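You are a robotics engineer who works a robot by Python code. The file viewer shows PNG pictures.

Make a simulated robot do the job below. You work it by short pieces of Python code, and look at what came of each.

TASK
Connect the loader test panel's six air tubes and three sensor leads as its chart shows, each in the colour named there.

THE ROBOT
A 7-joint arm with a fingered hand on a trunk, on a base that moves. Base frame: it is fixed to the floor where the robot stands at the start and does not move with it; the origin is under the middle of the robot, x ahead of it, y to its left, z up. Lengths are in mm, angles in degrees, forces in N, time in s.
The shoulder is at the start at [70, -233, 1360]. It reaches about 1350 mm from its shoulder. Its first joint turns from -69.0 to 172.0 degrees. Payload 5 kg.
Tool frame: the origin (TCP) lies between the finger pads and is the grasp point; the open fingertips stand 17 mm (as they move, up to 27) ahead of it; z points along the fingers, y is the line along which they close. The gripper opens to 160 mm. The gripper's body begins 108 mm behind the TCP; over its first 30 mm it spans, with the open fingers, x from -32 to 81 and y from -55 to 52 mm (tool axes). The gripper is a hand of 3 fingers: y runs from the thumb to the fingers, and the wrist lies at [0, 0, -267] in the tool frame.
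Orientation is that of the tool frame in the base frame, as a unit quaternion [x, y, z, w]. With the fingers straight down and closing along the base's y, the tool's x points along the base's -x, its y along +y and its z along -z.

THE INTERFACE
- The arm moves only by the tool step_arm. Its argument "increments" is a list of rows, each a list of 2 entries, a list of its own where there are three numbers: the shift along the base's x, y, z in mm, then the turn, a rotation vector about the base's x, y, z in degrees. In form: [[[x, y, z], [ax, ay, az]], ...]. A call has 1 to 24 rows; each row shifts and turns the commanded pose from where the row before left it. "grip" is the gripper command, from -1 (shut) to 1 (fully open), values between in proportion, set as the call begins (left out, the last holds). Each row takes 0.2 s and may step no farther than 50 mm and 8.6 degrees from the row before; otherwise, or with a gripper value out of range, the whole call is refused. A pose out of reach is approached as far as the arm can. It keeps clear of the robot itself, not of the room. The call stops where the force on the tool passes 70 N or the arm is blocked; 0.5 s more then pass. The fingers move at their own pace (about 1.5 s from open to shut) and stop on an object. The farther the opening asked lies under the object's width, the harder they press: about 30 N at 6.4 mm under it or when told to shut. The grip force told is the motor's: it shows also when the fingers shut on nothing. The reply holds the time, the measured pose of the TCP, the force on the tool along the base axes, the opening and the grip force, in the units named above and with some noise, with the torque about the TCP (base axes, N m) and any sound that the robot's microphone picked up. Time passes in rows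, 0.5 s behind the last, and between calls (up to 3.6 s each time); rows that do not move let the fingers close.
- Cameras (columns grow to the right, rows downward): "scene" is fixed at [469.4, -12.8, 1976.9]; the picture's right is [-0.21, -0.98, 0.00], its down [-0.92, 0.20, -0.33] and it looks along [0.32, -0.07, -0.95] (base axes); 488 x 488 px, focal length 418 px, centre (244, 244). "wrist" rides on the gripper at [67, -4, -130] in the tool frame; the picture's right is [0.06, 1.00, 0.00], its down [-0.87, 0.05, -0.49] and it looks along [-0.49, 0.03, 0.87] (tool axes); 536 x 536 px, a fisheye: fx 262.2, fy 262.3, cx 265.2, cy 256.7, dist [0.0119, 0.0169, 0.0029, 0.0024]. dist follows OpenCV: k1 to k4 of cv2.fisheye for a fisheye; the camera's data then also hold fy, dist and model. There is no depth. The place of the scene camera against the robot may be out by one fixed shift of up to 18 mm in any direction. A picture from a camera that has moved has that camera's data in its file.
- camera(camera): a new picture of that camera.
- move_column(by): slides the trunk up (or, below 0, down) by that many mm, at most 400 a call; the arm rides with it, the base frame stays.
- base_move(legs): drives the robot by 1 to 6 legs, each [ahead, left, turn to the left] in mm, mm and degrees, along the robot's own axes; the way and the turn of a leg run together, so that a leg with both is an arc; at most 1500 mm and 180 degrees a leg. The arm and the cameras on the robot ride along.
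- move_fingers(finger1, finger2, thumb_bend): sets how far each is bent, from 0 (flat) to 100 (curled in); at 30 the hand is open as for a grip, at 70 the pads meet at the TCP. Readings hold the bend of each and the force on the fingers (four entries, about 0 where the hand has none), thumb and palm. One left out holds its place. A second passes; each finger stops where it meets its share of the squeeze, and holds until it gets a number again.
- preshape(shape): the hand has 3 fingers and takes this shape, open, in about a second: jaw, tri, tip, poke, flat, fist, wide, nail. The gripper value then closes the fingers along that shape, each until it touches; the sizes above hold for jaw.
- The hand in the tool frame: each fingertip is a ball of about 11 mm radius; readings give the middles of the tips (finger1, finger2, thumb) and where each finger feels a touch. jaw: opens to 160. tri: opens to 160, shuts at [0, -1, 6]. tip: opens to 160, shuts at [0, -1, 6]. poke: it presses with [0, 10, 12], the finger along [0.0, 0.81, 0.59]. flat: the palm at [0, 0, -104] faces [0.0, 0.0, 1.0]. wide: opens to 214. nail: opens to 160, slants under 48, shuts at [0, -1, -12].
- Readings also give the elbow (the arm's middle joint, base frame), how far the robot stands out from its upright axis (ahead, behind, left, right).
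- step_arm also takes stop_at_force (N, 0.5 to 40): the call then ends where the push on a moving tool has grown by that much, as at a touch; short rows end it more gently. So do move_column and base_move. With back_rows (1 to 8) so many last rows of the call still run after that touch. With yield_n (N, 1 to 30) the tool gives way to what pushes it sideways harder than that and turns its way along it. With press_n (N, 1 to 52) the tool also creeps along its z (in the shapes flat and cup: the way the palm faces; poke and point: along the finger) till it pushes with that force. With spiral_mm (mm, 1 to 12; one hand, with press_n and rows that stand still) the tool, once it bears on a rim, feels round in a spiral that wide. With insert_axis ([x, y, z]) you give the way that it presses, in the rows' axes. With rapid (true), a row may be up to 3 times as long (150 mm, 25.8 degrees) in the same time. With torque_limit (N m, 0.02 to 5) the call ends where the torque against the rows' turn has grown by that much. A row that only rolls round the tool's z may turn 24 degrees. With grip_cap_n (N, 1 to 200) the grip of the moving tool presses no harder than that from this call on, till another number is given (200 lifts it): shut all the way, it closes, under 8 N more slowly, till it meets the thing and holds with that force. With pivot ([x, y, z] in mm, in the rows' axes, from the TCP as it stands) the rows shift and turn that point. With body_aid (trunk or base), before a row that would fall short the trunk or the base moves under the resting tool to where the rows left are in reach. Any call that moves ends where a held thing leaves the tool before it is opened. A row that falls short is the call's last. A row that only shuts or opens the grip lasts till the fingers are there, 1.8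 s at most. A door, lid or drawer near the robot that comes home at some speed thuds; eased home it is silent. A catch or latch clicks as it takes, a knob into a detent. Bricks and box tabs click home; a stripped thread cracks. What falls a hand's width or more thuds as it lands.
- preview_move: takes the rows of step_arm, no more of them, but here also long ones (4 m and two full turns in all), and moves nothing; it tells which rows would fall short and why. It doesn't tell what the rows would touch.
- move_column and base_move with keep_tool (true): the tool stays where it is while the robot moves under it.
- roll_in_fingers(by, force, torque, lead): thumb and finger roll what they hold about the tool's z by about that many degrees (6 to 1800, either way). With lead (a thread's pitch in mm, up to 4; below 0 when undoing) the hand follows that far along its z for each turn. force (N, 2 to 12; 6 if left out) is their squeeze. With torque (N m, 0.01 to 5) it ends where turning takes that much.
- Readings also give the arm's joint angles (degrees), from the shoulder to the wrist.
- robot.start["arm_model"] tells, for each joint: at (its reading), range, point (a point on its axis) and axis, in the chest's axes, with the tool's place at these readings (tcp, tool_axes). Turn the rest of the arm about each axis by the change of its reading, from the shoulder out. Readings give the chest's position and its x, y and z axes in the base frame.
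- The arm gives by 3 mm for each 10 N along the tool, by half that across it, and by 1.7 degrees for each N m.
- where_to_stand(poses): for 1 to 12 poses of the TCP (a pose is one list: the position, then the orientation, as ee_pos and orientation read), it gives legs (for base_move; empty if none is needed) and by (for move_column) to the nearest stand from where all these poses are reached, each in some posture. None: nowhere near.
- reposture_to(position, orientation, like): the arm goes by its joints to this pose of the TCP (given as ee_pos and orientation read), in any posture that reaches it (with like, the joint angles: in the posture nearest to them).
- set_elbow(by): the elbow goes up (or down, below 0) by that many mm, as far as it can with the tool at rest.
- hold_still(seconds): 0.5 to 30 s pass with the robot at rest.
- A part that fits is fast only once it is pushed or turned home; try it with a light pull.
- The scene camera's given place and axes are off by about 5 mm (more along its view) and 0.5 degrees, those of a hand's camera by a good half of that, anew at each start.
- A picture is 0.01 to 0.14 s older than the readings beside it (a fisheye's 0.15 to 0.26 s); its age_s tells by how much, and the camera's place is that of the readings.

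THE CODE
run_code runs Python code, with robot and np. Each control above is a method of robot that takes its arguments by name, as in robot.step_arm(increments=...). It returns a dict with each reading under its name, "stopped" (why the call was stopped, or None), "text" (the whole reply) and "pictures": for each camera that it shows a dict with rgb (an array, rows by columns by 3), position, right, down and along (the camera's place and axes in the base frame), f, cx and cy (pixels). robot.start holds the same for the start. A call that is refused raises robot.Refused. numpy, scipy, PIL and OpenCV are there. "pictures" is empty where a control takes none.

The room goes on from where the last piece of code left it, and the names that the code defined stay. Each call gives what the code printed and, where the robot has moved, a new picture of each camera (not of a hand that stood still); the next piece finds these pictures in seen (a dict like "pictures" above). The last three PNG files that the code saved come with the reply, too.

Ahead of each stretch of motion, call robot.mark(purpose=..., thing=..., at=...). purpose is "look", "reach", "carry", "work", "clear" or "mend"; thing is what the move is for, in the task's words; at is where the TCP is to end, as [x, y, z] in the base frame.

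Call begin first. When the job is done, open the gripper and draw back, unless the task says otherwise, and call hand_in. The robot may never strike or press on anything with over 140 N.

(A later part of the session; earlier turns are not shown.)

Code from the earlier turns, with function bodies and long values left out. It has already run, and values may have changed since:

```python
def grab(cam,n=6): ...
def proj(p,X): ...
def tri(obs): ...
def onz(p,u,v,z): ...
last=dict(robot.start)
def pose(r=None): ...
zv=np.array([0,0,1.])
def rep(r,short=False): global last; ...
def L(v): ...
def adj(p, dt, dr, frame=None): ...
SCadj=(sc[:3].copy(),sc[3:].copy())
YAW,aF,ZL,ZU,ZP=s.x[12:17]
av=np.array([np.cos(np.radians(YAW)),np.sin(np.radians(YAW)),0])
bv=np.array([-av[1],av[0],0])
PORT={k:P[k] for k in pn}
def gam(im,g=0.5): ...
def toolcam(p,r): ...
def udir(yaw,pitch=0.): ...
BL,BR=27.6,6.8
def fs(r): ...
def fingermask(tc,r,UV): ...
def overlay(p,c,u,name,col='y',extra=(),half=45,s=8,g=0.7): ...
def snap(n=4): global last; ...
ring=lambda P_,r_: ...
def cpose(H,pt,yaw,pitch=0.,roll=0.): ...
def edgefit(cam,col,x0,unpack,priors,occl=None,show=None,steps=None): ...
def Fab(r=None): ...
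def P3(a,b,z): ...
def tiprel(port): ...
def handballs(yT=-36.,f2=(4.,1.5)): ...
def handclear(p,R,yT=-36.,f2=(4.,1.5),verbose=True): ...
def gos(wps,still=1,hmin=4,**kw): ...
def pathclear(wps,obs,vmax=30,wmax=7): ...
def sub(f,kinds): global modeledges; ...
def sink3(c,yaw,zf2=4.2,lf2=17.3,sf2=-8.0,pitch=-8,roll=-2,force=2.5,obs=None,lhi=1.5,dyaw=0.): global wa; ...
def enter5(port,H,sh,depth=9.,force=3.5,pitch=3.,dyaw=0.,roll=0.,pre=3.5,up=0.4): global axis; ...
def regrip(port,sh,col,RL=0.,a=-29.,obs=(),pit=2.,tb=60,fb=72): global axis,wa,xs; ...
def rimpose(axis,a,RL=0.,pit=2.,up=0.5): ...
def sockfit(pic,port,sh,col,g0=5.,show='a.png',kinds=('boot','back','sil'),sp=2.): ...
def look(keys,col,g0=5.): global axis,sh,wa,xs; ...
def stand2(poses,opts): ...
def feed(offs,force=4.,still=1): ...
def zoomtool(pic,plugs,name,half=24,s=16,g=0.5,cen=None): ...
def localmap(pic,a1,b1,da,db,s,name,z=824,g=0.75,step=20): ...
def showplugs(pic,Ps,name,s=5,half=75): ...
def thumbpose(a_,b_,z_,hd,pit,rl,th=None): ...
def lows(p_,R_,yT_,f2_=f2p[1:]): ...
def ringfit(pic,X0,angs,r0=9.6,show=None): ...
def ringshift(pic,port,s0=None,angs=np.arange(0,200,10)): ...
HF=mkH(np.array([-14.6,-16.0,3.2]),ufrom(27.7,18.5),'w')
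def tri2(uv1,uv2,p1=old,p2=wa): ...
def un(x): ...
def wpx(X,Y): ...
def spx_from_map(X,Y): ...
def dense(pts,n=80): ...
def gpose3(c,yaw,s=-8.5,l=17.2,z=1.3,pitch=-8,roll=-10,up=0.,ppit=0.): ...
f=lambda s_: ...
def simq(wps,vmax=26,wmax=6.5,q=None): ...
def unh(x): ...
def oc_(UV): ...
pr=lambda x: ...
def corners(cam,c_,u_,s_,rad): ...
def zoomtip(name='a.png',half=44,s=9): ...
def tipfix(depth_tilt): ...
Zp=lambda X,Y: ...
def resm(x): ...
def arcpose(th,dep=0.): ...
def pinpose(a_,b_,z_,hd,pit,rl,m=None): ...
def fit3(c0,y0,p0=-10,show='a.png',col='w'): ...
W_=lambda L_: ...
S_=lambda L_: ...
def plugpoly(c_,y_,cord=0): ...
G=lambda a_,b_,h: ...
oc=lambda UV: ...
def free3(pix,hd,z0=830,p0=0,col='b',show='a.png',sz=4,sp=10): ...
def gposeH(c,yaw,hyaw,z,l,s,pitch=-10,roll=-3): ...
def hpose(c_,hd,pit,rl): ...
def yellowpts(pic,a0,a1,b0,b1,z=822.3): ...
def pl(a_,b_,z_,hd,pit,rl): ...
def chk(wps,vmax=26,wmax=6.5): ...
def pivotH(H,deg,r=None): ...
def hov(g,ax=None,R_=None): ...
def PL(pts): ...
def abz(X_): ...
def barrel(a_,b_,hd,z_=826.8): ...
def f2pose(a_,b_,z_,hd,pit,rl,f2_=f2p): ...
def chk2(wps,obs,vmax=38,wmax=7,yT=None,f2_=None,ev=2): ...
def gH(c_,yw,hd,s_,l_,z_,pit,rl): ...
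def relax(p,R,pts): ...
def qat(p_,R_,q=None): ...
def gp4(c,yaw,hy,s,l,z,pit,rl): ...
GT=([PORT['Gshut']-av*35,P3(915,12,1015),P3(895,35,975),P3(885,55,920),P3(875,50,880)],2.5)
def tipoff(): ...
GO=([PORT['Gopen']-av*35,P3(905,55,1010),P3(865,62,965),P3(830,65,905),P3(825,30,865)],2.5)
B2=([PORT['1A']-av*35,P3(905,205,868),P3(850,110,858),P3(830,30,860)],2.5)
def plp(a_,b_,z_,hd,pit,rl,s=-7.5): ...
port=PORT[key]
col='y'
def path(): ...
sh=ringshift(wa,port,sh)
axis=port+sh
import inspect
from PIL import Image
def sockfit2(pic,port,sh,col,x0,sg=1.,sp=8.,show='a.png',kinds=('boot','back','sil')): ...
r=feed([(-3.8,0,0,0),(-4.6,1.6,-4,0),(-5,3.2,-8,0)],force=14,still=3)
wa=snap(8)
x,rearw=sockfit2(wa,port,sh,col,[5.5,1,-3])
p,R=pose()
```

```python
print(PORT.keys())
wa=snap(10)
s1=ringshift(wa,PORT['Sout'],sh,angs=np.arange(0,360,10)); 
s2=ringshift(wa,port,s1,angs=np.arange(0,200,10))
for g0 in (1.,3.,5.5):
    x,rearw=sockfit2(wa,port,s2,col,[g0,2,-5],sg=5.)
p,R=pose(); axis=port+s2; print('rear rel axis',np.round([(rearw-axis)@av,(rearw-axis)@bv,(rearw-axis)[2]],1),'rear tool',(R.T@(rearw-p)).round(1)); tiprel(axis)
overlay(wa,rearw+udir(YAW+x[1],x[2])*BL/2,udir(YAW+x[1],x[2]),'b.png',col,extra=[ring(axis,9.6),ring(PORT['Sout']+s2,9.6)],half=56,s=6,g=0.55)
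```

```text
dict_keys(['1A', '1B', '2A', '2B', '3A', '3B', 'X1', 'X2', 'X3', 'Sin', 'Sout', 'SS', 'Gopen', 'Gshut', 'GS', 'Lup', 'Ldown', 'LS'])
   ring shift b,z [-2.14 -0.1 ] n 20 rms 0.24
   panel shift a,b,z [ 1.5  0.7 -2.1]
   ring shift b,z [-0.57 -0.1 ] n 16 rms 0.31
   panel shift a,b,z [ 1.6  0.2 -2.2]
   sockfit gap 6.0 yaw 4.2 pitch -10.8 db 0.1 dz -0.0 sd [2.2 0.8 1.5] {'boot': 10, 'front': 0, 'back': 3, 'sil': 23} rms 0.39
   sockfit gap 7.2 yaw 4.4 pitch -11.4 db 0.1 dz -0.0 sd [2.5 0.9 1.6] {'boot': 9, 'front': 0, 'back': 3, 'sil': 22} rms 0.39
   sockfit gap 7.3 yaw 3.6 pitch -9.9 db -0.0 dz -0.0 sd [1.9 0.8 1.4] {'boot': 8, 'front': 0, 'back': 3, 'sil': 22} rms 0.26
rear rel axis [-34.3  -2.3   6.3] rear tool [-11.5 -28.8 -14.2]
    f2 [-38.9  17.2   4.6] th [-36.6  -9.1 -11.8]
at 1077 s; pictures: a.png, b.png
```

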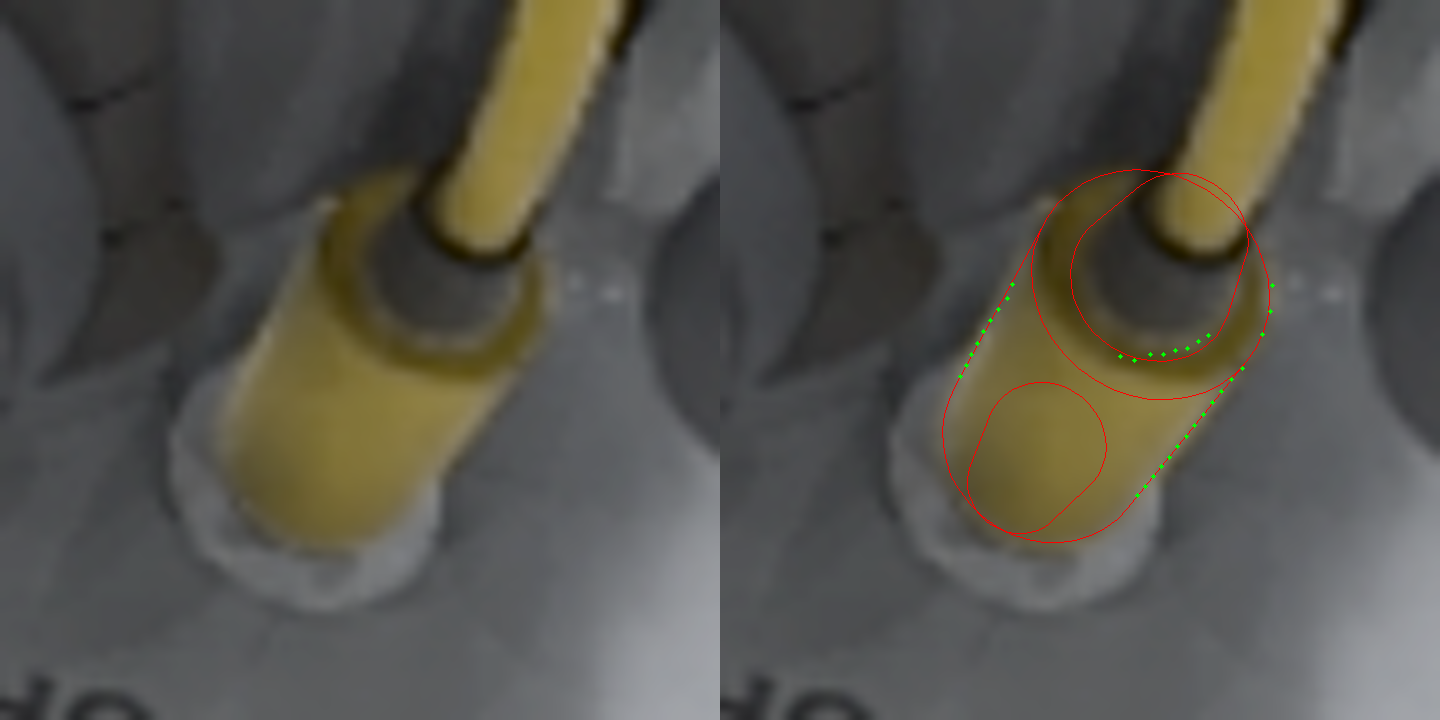

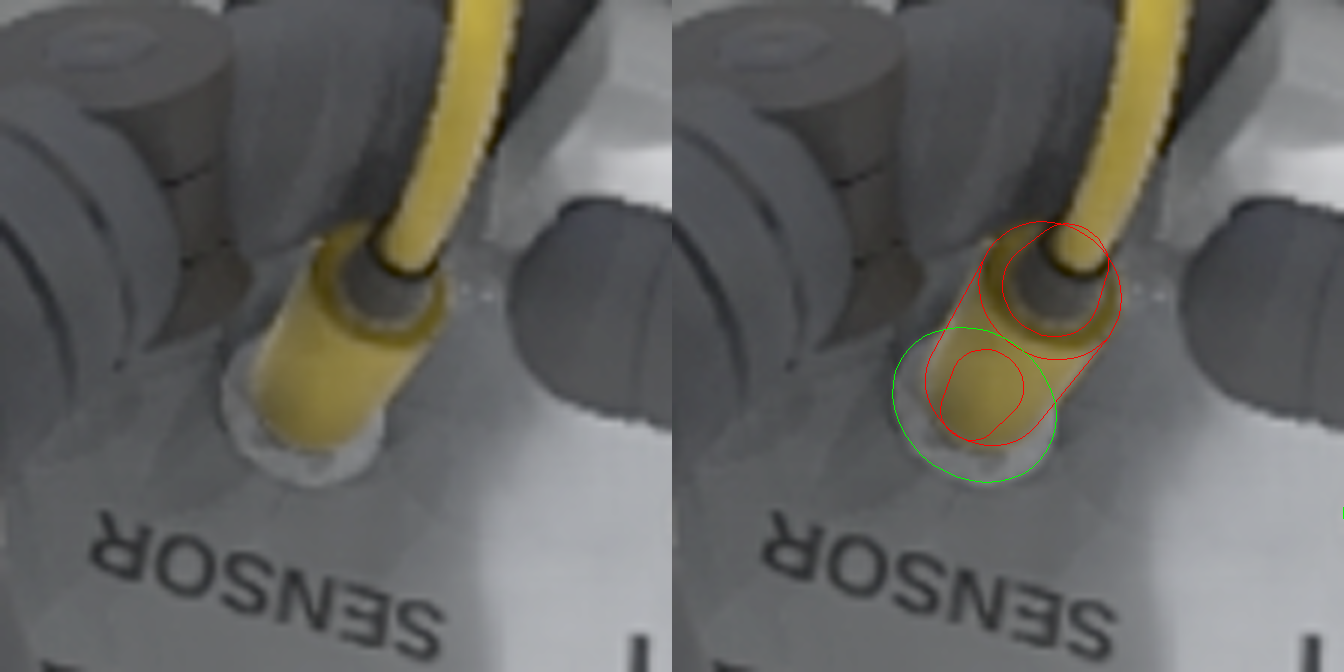

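```python
sh=s2.copy(); axis=port+sh
x,rearw=sockfit2(wa,port,sh,col,[5.5,3,-8],sg=0.4); uS=udir(YAW+x[1],x[2]); pinw=rearw+uS*6.8
Rg=cpose(HF,rearw,YAW,0,22)[1]; PINT=HF['c']-HF['u']*7.; pg=pinw-Rg@PINT
print('pinch rel axis',np.round([(pinw-axis)@av,(pinw-axis)@bv,(pinw-axis)[2]],1),PINT)
p,R=pose(); d=pg-p; print('move',np.round([d@av,d@bv,d[2]],1))
robot.mark(purpose='mend',thing='grip yellow lead plug in SWING DRIVE SENSOR anew',at=L(pg))
r=rep(robot.move_fingers(thumb_bend=59.5)); fs(r); Fab(r)
```

```text
sockfit gap 5.5 yaw 4.0 pitch -10.5 db 0.0 dz -0.0 sd [0.4 0.4 0.5] {'boot': 10, 'front': 0, 'back': 3, 'sil': 23} rms 0.38
pinch rel axis [-25.8  -1.9   5.1] [ -8.72 -12.91   0.98]
move [ 13.  -15.2  13.9]
ee_pos [935.6, 23.5, 1010.5] | contact_force [-2.1, -0.6, -2.7] | moment [0.09, -0.01, -0.06] | opening 27.7 | grip_force 2.3 | joint angles [43.5, 11.4, 14.9, 60.2, -28.9, -83.9, -75.1] | elbow [343.7, -76.9, 1175.7]  
     ['mean force: [-1.05, -0.74, -0.53]', 'touch: [-, -, [-8.8, -24.8, -9.8]]']
   tips [[15.5, 16.5, -10.1], [-15.2, -10.6, -12.0], [0.3, -23.1, -5.7]] [72.0, 81.0, 58.0] ff [0.1, 0.0, 0.1, 0.0, 5.2, 0.0] dist 20.9
   F mean a,b,z [-0.9 -0.9 -0.5] now [-2.  -0.9 -2.7]
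at 1079 s; pictures: scene, wrist, a.png
```

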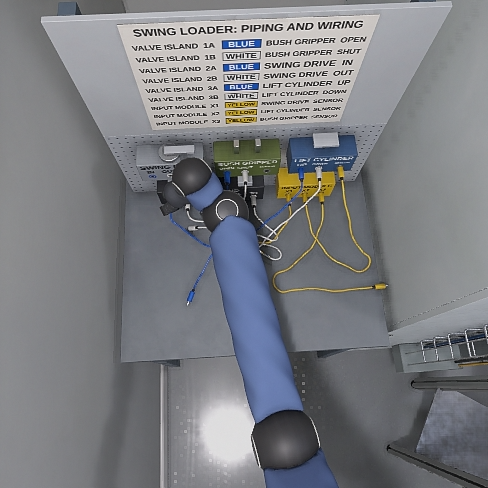

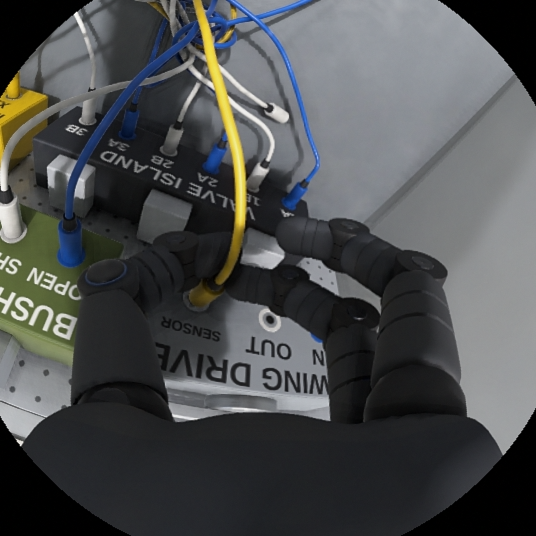

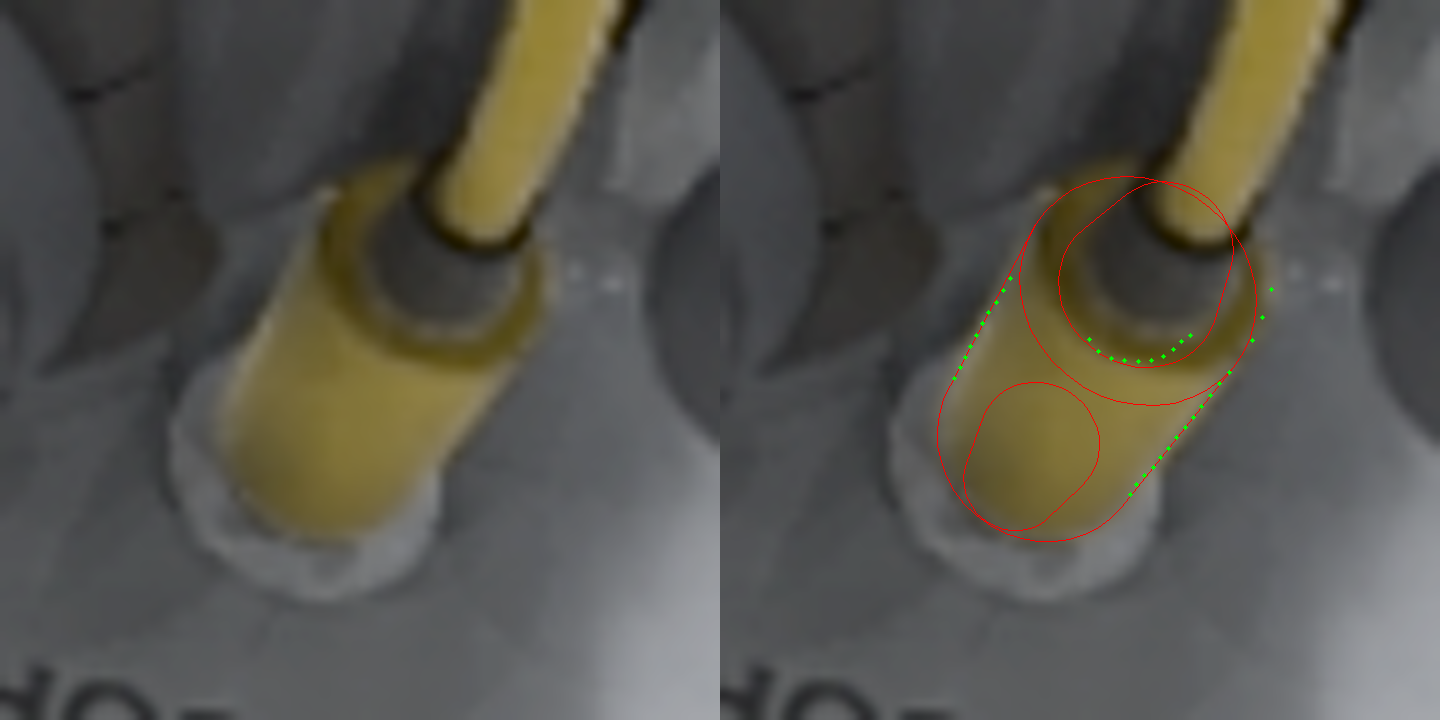

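```python
wa=snap(6); tiprel(axis)
Image.fromarray(gam(wa['rgb'],0.6)[190:350,90:330]).resize((1440,960),Image.LANCZOS).save('b.png')
```

```text
f2 [-38.1  15.7   6.2] th [-43.7  -0.8  -5.2] touch-th [-36.5   0.7   1.8]
at 1079 s; pictures: b.png
```

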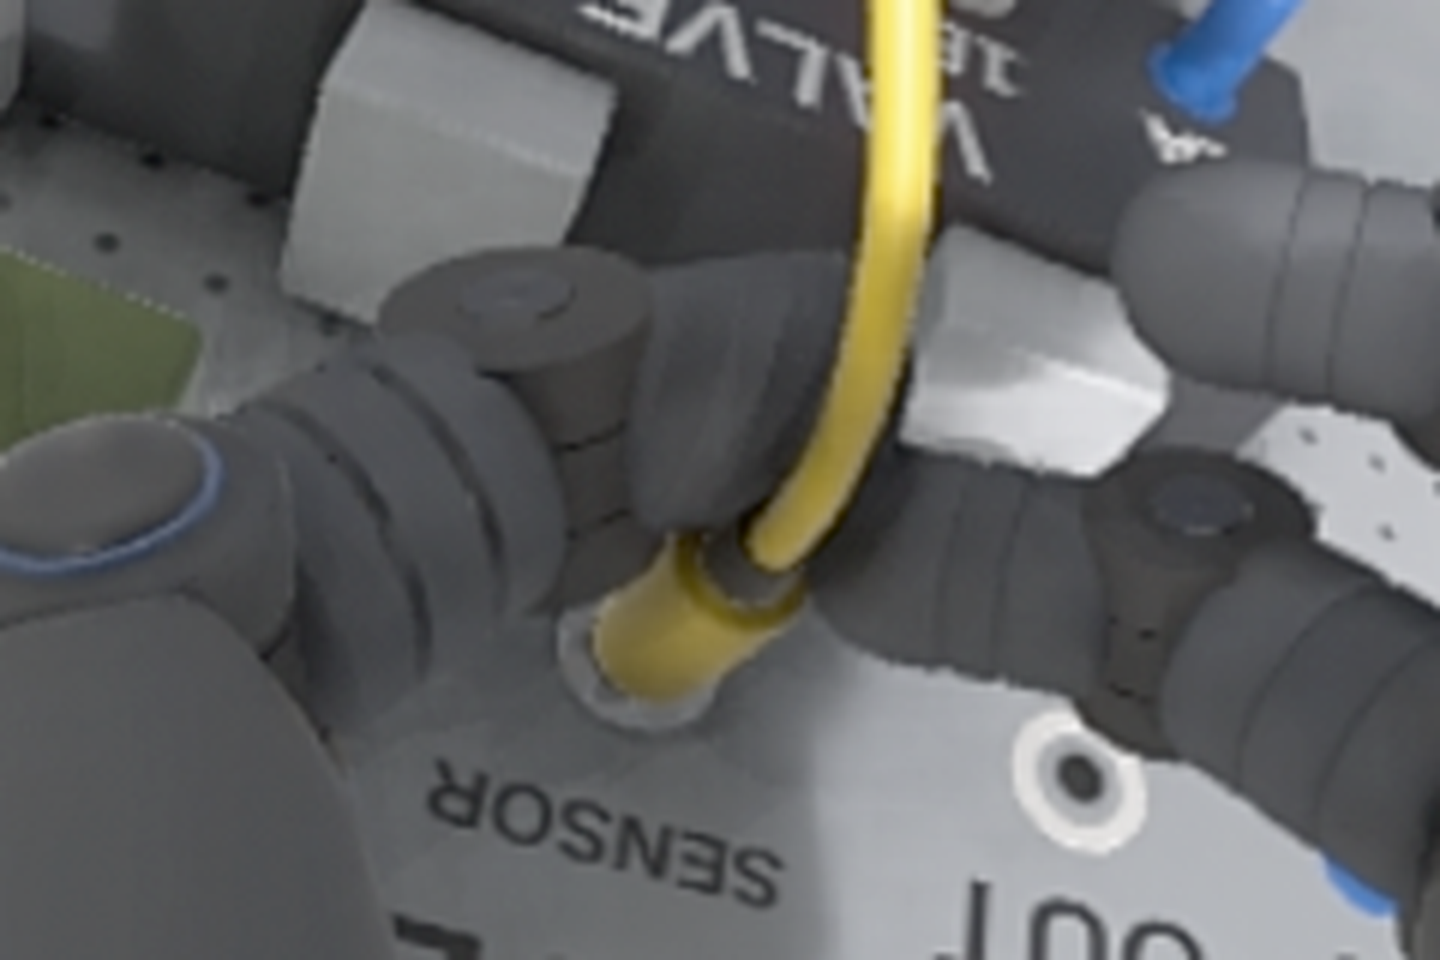

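```python
r=rep(robot.move_fingers(finger2=72.5)); fs(r); Fab(r); tiprel(axis)
```

```text
ee_pos [938.4, 25.0, 1011.7] | contact_force [-0.7, -1.1, -1.3] | moment [0.07, 0.0, -0.01] | opening 32.7 | grip_force 1.0 | joint angles [43.6, 11.5, 14.9, 60.1, -28.9, -83.9, -75.1] | elbow [343.7, -76.9, 1175.7]  
     ['mean force: [-1.27, -0.98, -1.55]', 'touch: [-, -, [-8.2, -28.4, -11.5]]']
   tips [[15.5, 16.5, -10.1], [-15.0, 6.4, 3.4], [-0.2, -29.1, -5.9]] [72.0, 72.0, 54.0] ff [0.0, 0.0, 0.1, 0.0, 1.9, 0.0] dist 39.6
   F mean a,b,z [-1.1 -1.2 -1.6] now [-0.5 -1.2 -1.3]
    f2 [-40.4  35.2  -7.8] th [-40.2  -4.2  -4.4] touch-th [-35.5  -1.2   3.6]
at 1080 s; pictures: scene, wrist
```

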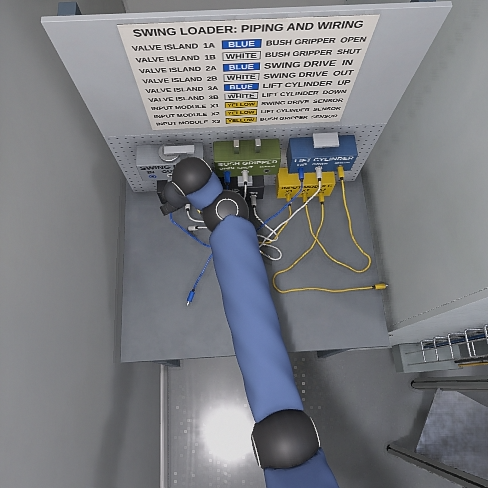

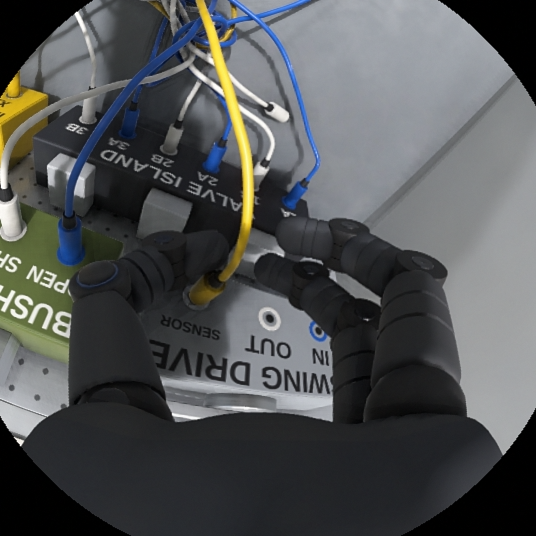

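```python
p,R=pose()
for yT in (-40,-50,-58): handclear(p,R,yT,(6.4,3.4))
hb=handballs(-50,(6.4,3.4))['th']; 
for q_,r_ in hb: print(np.round(q_,1),r_,abz(p+R@q_).round(0))
```

```text
   hand clear {'f1': 62.2, 'f2': 27.3, 'th': 17.8, 'body': 46.1}
   hand clear {'f1': 62.2, 'f2': 27.3, 'th': 14.2, 'body': 46.1}
   hand clear {'f1': 62.2, 'f2': 27.3, 'th': 10.8, 'body': 46.1}
[  0. -50.   5.] 11.0 [ 948.  118. 1007.]
[  0.  -52.8  -0.5] 11.625 [ 948.  115. 1012.]
[  0.  -55.5  -6. ] 12.25 [ 947.  112. 1017.]
[  0.  -58.2 -11.5] 12.875 [ 946.  108. 1022.]
[  0. -61. -17.] 13.5 [ 946.  105. 1027.]
[  0.  -64.9 -24.2] 13.875 [ 946.  100. 1034.]
[  0.  -68.8 -31.5] 14.25 [ 945.   96. 1041.]
[  0.  -72.8 -38.8] 14.625 [ 944.   91. 1048.]
[  0.  -76.7 -46. ] 15.0 [ 944.   86. 1054.]
[  0.  -68.  -60.5] 15.25 [ 936.   92. 1068.]
[  0.  -59.4 -75. ] 15.5 [ 927.   97. 1082.]
[  0.  -50.7 -89.5] 15.75 [ 919.  103. 1095.]
[   0.  -42. -104.] 16 [ 910.  108. 1109.]
[ -7. -55.  17.] 0.5 [960. 118. 998.]
[  7. -55.  17.] 0.5 [948. 113. 993.]
at 1080 s; pictures: none, as the robot has not moved
```

```python
r=rep(robot.move_fingers(thumb_bend=51)); fs(r); Fab(r); tiprel(axis)
wa=snap(6)
Image.fromarray(gam(wa['rgb'],0.6)[190:350,90:330]).resize((1440,960),Image.LANCZOS).save('b.png')
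```

```text
ee_pos [937.3, 24.2, 1011.8] | contact_force [0.0, -0.1, -0.5] | moment [0.03, -0.01, -0.03] | opening 48.8 | grip_force 0.4 | joint angles [43.6, 11.5, 14.9, 60.1, -28.9, -83.9, -75.1] | elbow [343.7, -76.9, 1175.7]  
     ['mean force: [-0.28, -0.58, -0.7]']
   tips [[15.5, 16.5, -10.1], [-15.0, 6.4, 3.4], [-0.3, -44.6, 2.5]] [72.0, 72.0, 50.0] ff [0.1, 0.0, 0.0, 0.0, 0.2, 0.1] dist 53.1
   F mean a,b,z [-0.2 -0.6 -0.7] now [ 0.  -0.1 -0.5]
    f2 [-41.3  34.2  -7.8] th [-31.7 -17.8 -12.1]
at 1082 s; pictures: scene, wrist, b.png
```

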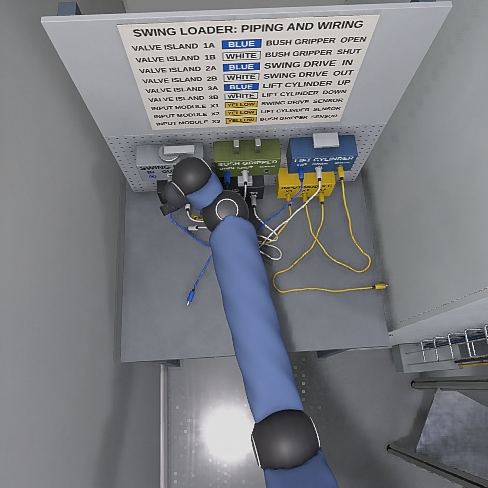

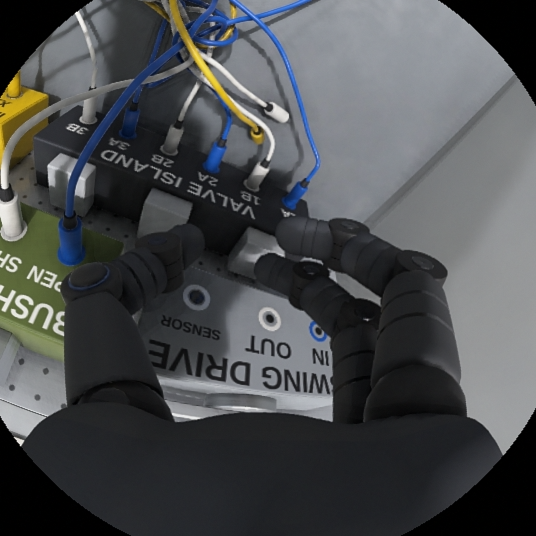

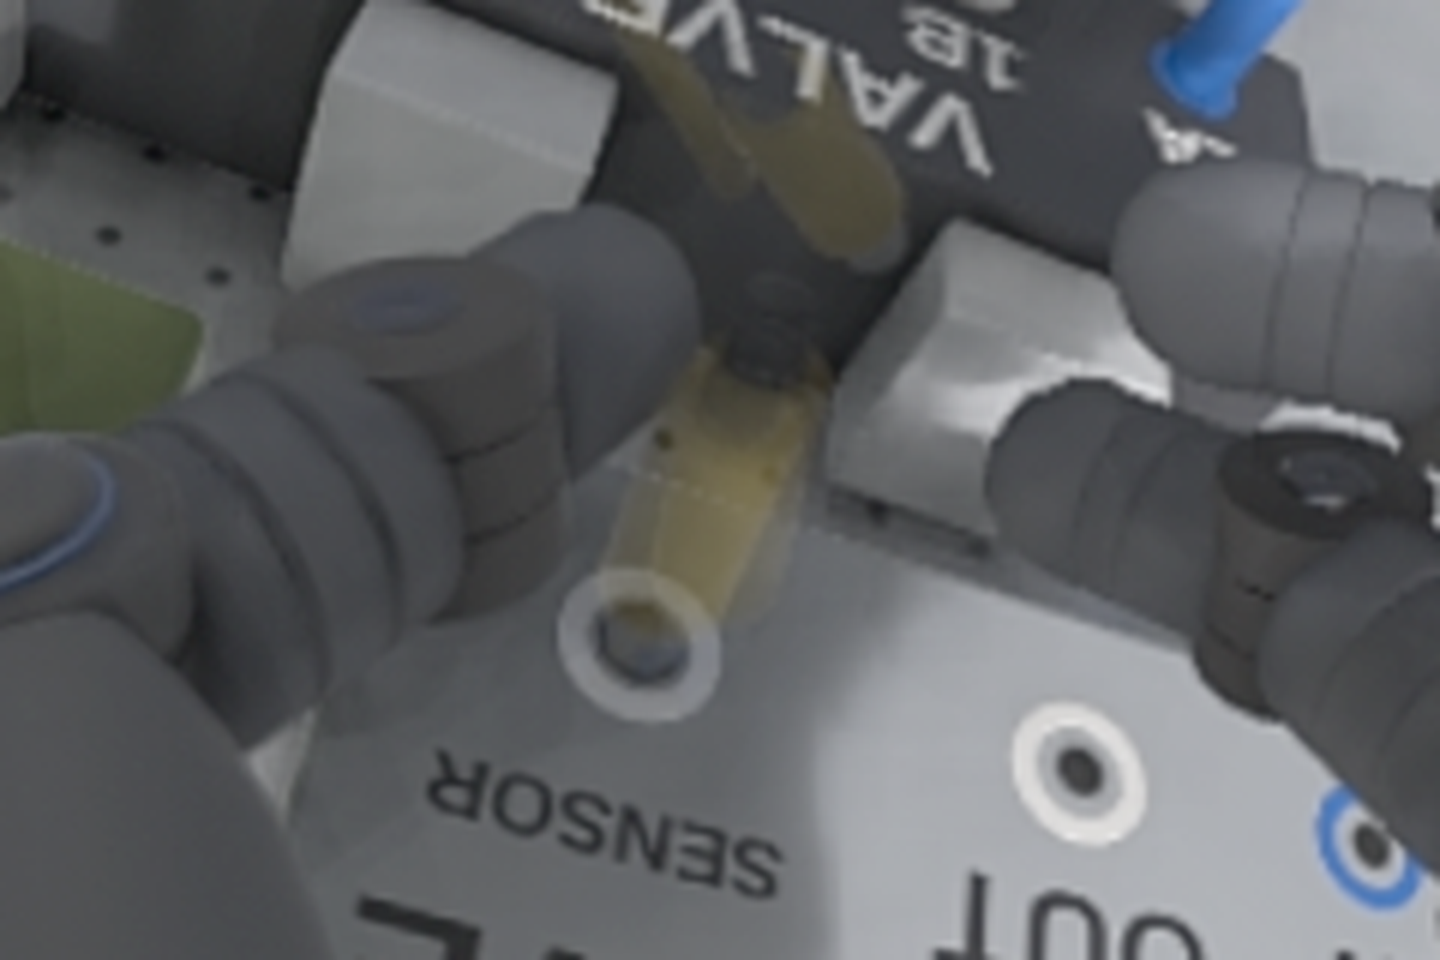

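```python
print(last['text'])
wa=snap(8); sc=adj(grab('scene',8),*SCadj)
Image.fromarray(gam(wa['rgb'],0.8)[0:240,130:370]).resize((1200,1200),Image.LANCZOS).save('a.png')
Image.fromarray(sc['rgb'][150:320,130:300]).resize((1190,1190),Image.LANCZOS).save('b.png')
```

```text
clock: 1081.9
ee_pos: [937.3, 24.2, 1011.8]
orientation: [-0.15, 0.973, 0.028, 0.175]
contact_force: [0.0, -0.1, -0.5]
mean force: [-0.28, -0.58, -0.7]
moment: [0.03, -0.01, -0.03]
opening: 48.8
grip_force: 0.4
shape: fingers
bend: [72.0, 72.0, 50.0]
finger forces: [0.1, 0.0, 0.0, 0.0, 0.2, 0.1]
fingertips: [[15.5, 16.5, -10.1], [-15.0, 6.4, 3.4], [-0.3, -44.6, 2.5]]
joint angles: [43.6, 11.5, 14.9, 60.1, -28.9, -83.9, -75.1]
elbow: [343.7, -76.9, 1175.7]
trunk travel left (down, up): [-935.0, 5.0]
robot x, y, heading: [-227.6, 74.4, 22.3]
stands out: [1092.0, 280.0, 280.0, 577.0]
chest position: [-219.0, 70.8, 1545.0]
chest axes: [[0.9262, 0.3769, -0.0052], [-0.3769, 0.9263, 0.0039], [0.0063, -0.0016, 1.0]]
at 1083 s; pictures: a.png, b.png
```

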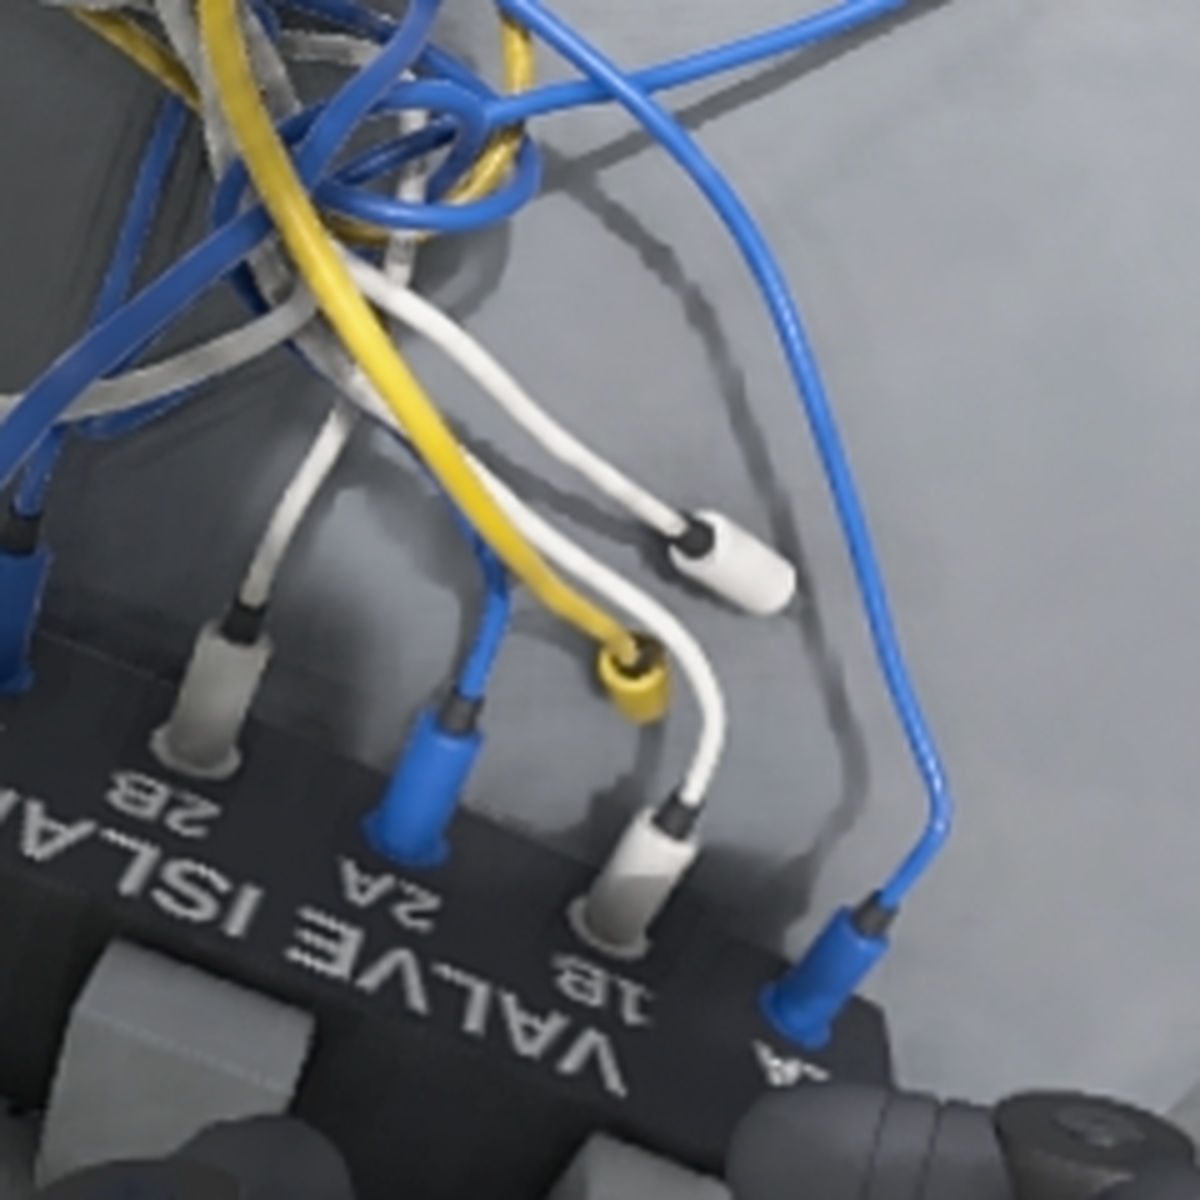

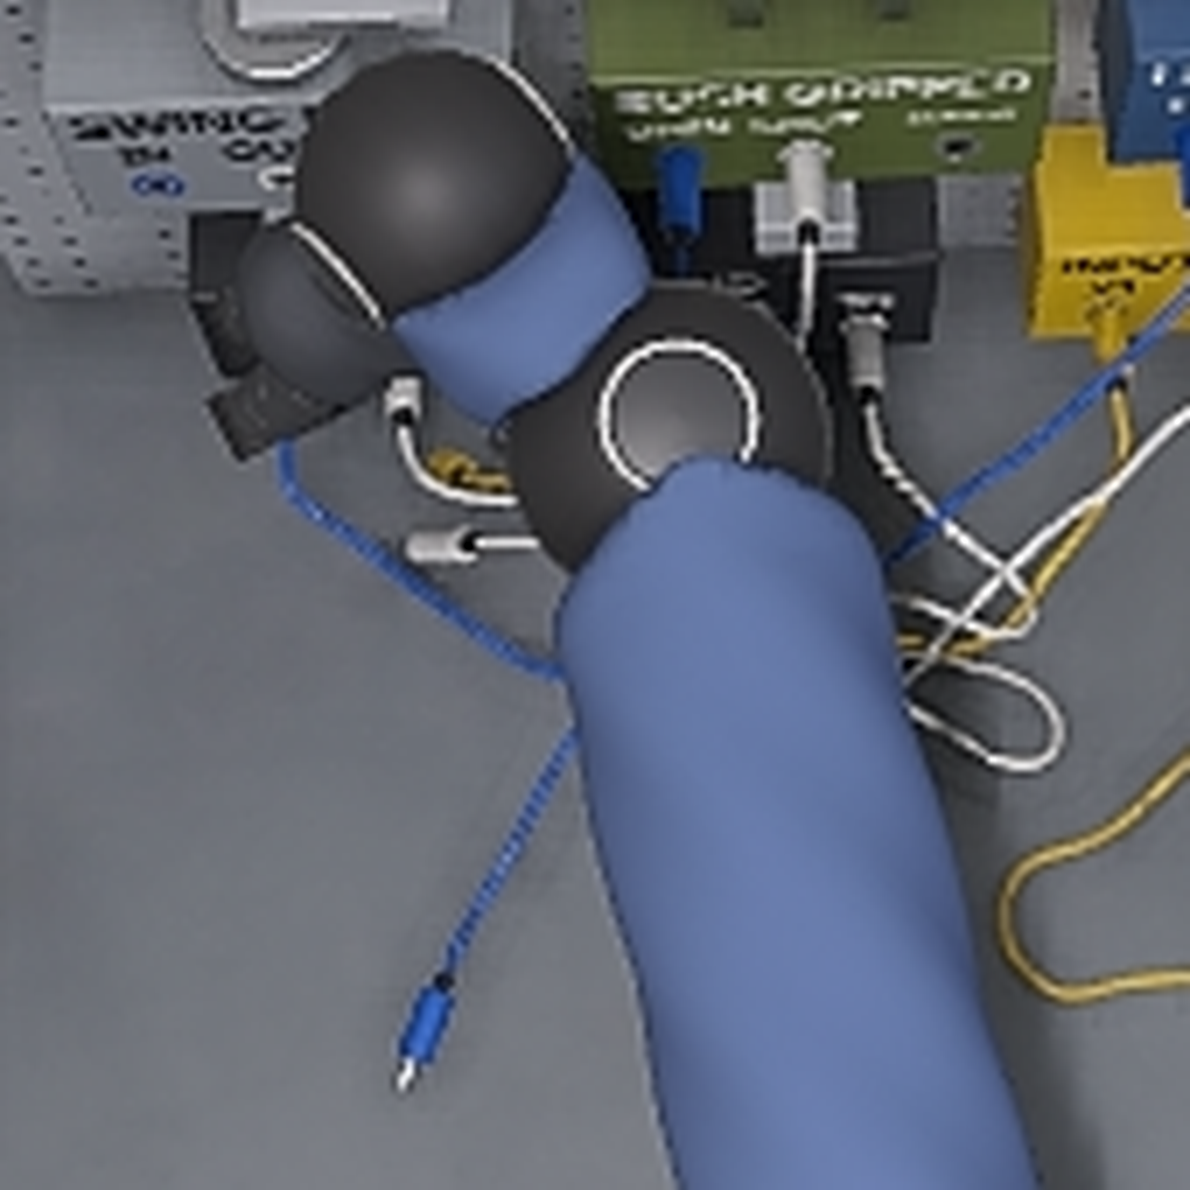

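```python
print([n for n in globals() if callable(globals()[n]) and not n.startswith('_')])
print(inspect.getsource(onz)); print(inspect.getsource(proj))
Image.fromarray(gam(wa['rgb'],0.8)).resize((1340,1340),Image.LANCZOS).save('a.png')
```

```text
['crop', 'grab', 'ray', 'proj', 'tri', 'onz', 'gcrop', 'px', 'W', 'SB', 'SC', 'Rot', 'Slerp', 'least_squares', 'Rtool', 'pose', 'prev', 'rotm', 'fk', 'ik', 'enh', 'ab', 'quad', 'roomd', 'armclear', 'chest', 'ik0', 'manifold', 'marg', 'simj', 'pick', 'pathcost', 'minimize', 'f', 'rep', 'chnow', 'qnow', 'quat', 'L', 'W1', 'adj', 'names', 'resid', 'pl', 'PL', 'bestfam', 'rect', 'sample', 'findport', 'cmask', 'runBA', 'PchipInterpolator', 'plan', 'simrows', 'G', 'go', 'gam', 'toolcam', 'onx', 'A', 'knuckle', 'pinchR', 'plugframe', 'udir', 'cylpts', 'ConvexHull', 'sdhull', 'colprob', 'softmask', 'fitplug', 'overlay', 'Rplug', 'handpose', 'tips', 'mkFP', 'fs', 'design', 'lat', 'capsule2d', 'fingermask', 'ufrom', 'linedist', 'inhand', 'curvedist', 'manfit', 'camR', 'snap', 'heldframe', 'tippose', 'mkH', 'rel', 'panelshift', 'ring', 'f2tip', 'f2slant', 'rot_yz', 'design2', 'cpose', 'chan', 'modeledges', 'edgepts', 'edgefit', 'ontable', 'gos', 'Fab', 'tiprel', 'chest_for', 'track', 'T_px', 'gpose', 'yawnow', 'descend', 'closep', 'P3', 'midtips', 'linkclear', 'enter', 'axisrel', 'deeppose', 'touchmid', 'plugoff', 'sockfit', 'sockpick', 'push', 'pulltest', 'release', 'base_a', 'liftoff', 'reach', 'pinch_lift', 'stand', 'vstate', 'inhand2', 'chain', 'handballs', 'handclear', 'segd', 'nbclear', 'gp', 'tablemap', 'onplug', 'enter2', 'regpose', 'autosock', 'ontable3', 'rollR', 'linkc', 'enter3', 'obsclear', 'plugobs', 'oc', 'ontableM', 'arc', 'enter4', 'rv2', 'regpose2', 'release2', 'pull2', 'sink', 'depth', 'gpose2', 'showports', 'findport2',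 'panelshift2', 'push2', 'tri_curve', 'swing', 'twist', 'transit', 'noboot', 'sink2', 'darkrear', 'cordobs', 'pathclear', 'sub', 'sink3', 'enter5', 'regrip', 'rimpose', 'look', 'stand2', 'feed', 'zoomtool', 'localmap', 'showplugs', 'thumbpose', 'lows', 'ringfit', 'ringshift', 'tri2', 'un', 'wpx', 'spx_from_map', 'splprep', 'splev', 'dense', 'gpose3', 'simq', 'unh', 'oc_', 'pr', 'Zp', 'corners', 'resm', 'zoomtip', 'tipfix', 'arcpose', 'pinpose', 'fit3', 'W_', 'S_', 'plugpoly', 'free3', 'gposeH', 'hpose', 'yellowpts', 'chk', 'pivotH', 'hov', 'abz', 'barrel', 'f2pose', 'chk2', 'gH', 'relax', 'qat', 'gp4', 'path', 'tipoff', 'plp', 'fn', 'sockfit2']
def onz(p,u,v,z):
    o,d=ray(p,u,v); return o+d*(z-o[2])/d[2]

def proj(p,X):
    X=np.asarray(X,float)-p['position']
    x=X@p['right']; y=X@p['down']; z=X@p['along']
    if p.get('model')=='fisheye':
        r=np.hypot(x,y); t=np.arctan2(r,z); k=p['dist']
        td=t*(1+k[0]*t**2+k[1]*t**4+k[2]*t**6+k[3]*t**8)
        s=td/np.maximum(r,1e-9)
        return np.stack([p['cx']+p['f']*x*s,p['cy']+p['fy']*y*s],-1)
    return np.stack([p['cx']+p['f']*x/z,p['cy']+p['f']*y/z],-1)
at 1083 s; pictures: a.png
```

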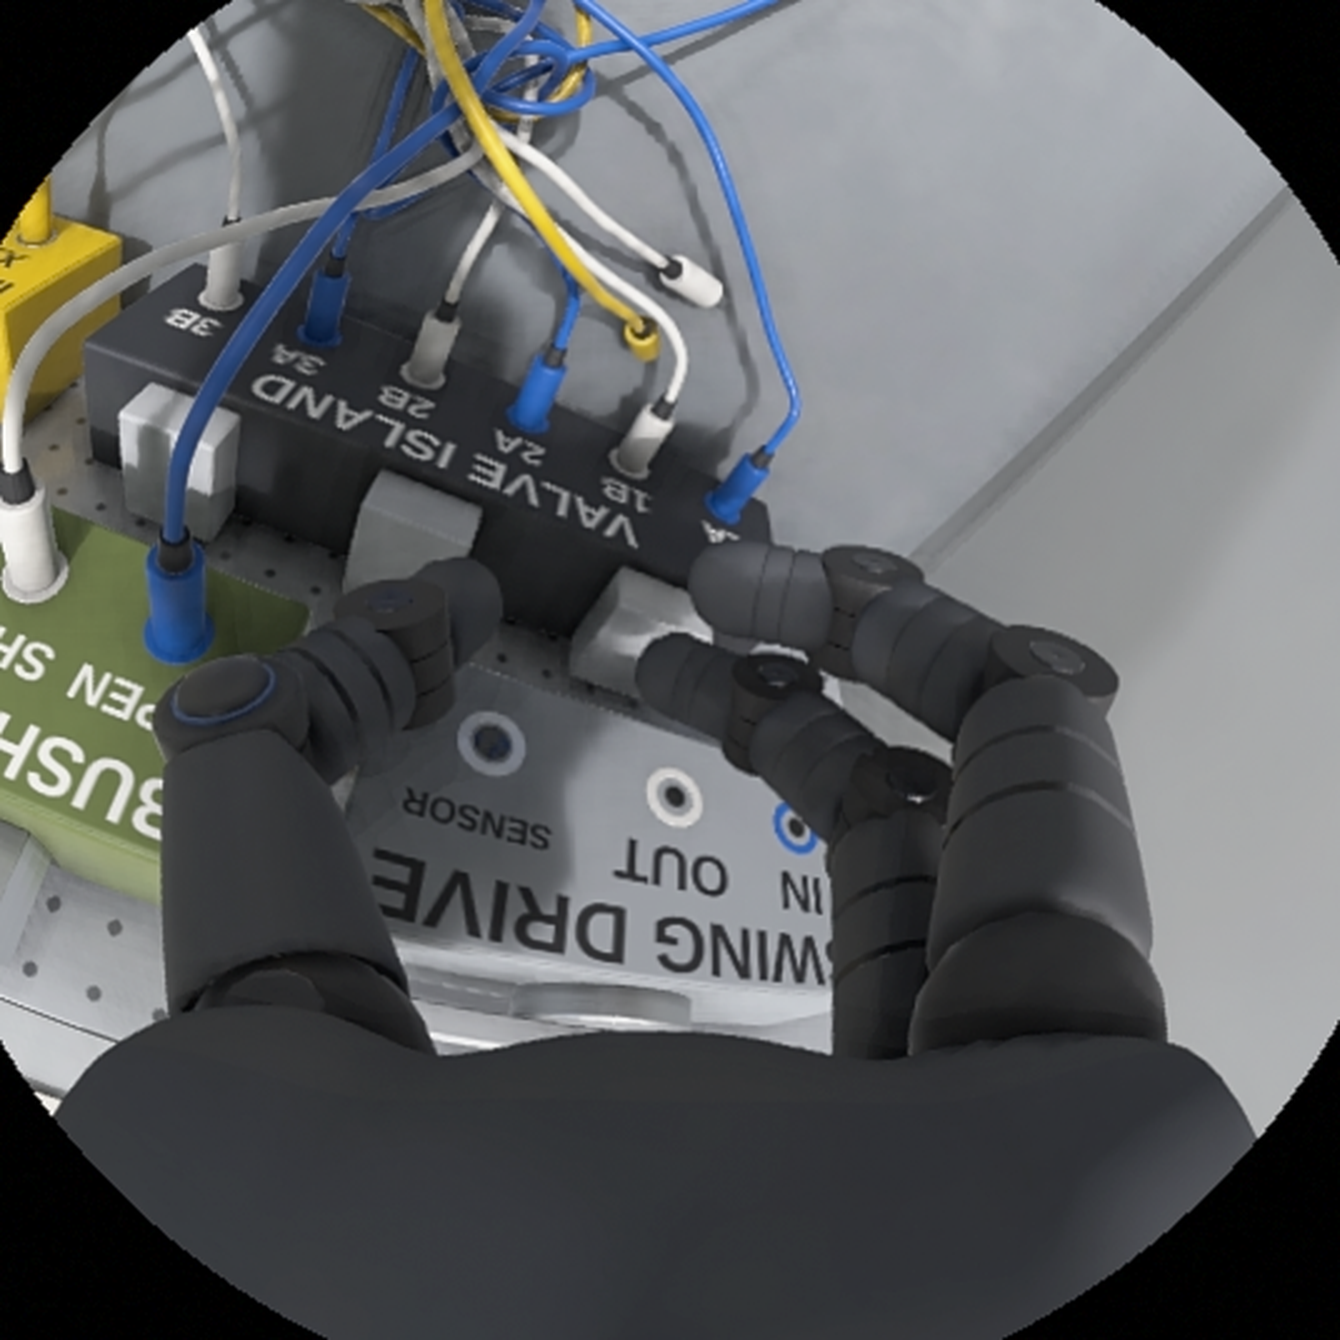

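```python
wA=wa; 
X=tri([(wA,(257,132)),(sc,(196.4,216.9))]) if False else None
img=wA['rgb'].astype(float); yel=np.clip((img[...,0]+img[...,1])/2-img[...,2],0,None)
for v in (2,10,25,40,55,70,85,100,115):
    row=yel[v,165:262]; j=row.argmax(); lo=j
    while lo>0 and row[lo]>row[j]/2: lo-=1
    hi=j
    while hi<len(row)-1 and row[hi]>row[j]/2: hi+=1
    print(v,165+(lo+hi)/2,hi-lo-1,round(row[j]))
```

```text
2 173.0 7 118
10 233.0 5 130
25 180.0 7 107
40 187.5 8 120
55 195.0 9 149
70 204.5 8 160
85 214.5 8 172
100 225.0 7 179
115 237.5 6 118
at 1083 s; pictures: none, as the robot has not moved
```

```python
p,R=pose()
R1=cpose(HF,p,YAW,0,4)[1]; p1=P3(885,180,985)
wps=[(p-av*22+bv*4,R),(p1,R1)]
obs=[GO,B2,GT] if isinstance(GO,tuple) else [(GO,2.5),(B2,2.5),(GT,2.5)]
print(type(GO),np.round([abz(x) for x in (GO[0] if isinstance(GO,tuple) else GO)]))
chk2(wps,obs,ev=1)
```

```text
<class 'tuple'> [[ 939.   51. 1024.]
 [ 905.   55. 1010.]
 [ 865.   62.  965.]
 [ 830.   65.  905.]
 [ 825.   30.  865.]]
0 [ 925.  160. 1011.] q [ 44.  12.  15.  59. -29. -83. -75.] hc 16.4 [29.2, 133.6, 69.3]
1 [ 909.  163. 1011.] q [ 42.  11.  16.  62. -29. -85. -75.] hc 31.5 [32.1, 133.1, 69.8]
2 [ 897.  168. 1010.] q [ 42.  11.  12.  63. -28. -86. -74.] hc 43.5 [41.8, 131.1, 77.0]
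3 [ 891.  173. 1005.] q [ 42.  13.   6.  63. -27. -88. -72.] hc 50.0 [50.2, 125.1, 85.5]
4 [887. 177. 997.] q [ 42.  14.  -0.  62. -25. -89. -71.] hc 54.5 [56.2, 116.3, 90.9]
5 [885. 179. 989.] q [ 43.  15.  -5.  60. -24. -89. -70.] hc 56.1 [59.4, 107.9, 91.8]
6 [885. 180. 985.] q [ 43.  16.  -7.  59. -23. -89. -69.] hc 56.4 [60.5, 103.5, 91.4]
at 1083 s; pictures: none, as the robot has not moved
```

```python
robot.mark(purpose='mend',thing='fallen yellow lead plug',at=L(p1))
r=gos(wps,still=3,stop_at_force=6) if False else gos(wps,still=3); fs(r)
wB=wa=snap(8)
Image.fromarray(gam(wa['rgb'],0.8)).resize((1340,1340),Image.LANCZOS).save('a.png')
```

```text
sim end q [ 43.  16.  -7.  59. -23. -89. -69.] min margin 26 min clear 66 rows 6
   hand clear start 16 min 32 end 56
ee_pos [900.2, 49.2, 984.7] | contact_force [0.0, 0.2, -0.1] | moment [0.0, -0.01, -0.03] | opening 54.1 | grip_force 0.0 | joint angles [43.2, 15.4, -7.0, 60.3, -23.5, -90.0, -68.2] | elbow [350.1, -98.8, 1176.5]  
     ['mean force: [0.05, -0.08, -0.17]', "joints allow a turn about the tool's z of: [360.0, -180.0]"]
   tips [[15.5, 16.5, -10.1], [-15.0, 6.4, 3.4], [-0.8, -50.6, 4.6]] [72.0, 72.0, 51.0] ff [0.1, 0.1, 0.1, 0.0, 0.0, 0.1] dist 58.8
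at 1085 s; pictures: scene, wrist, a.png
```

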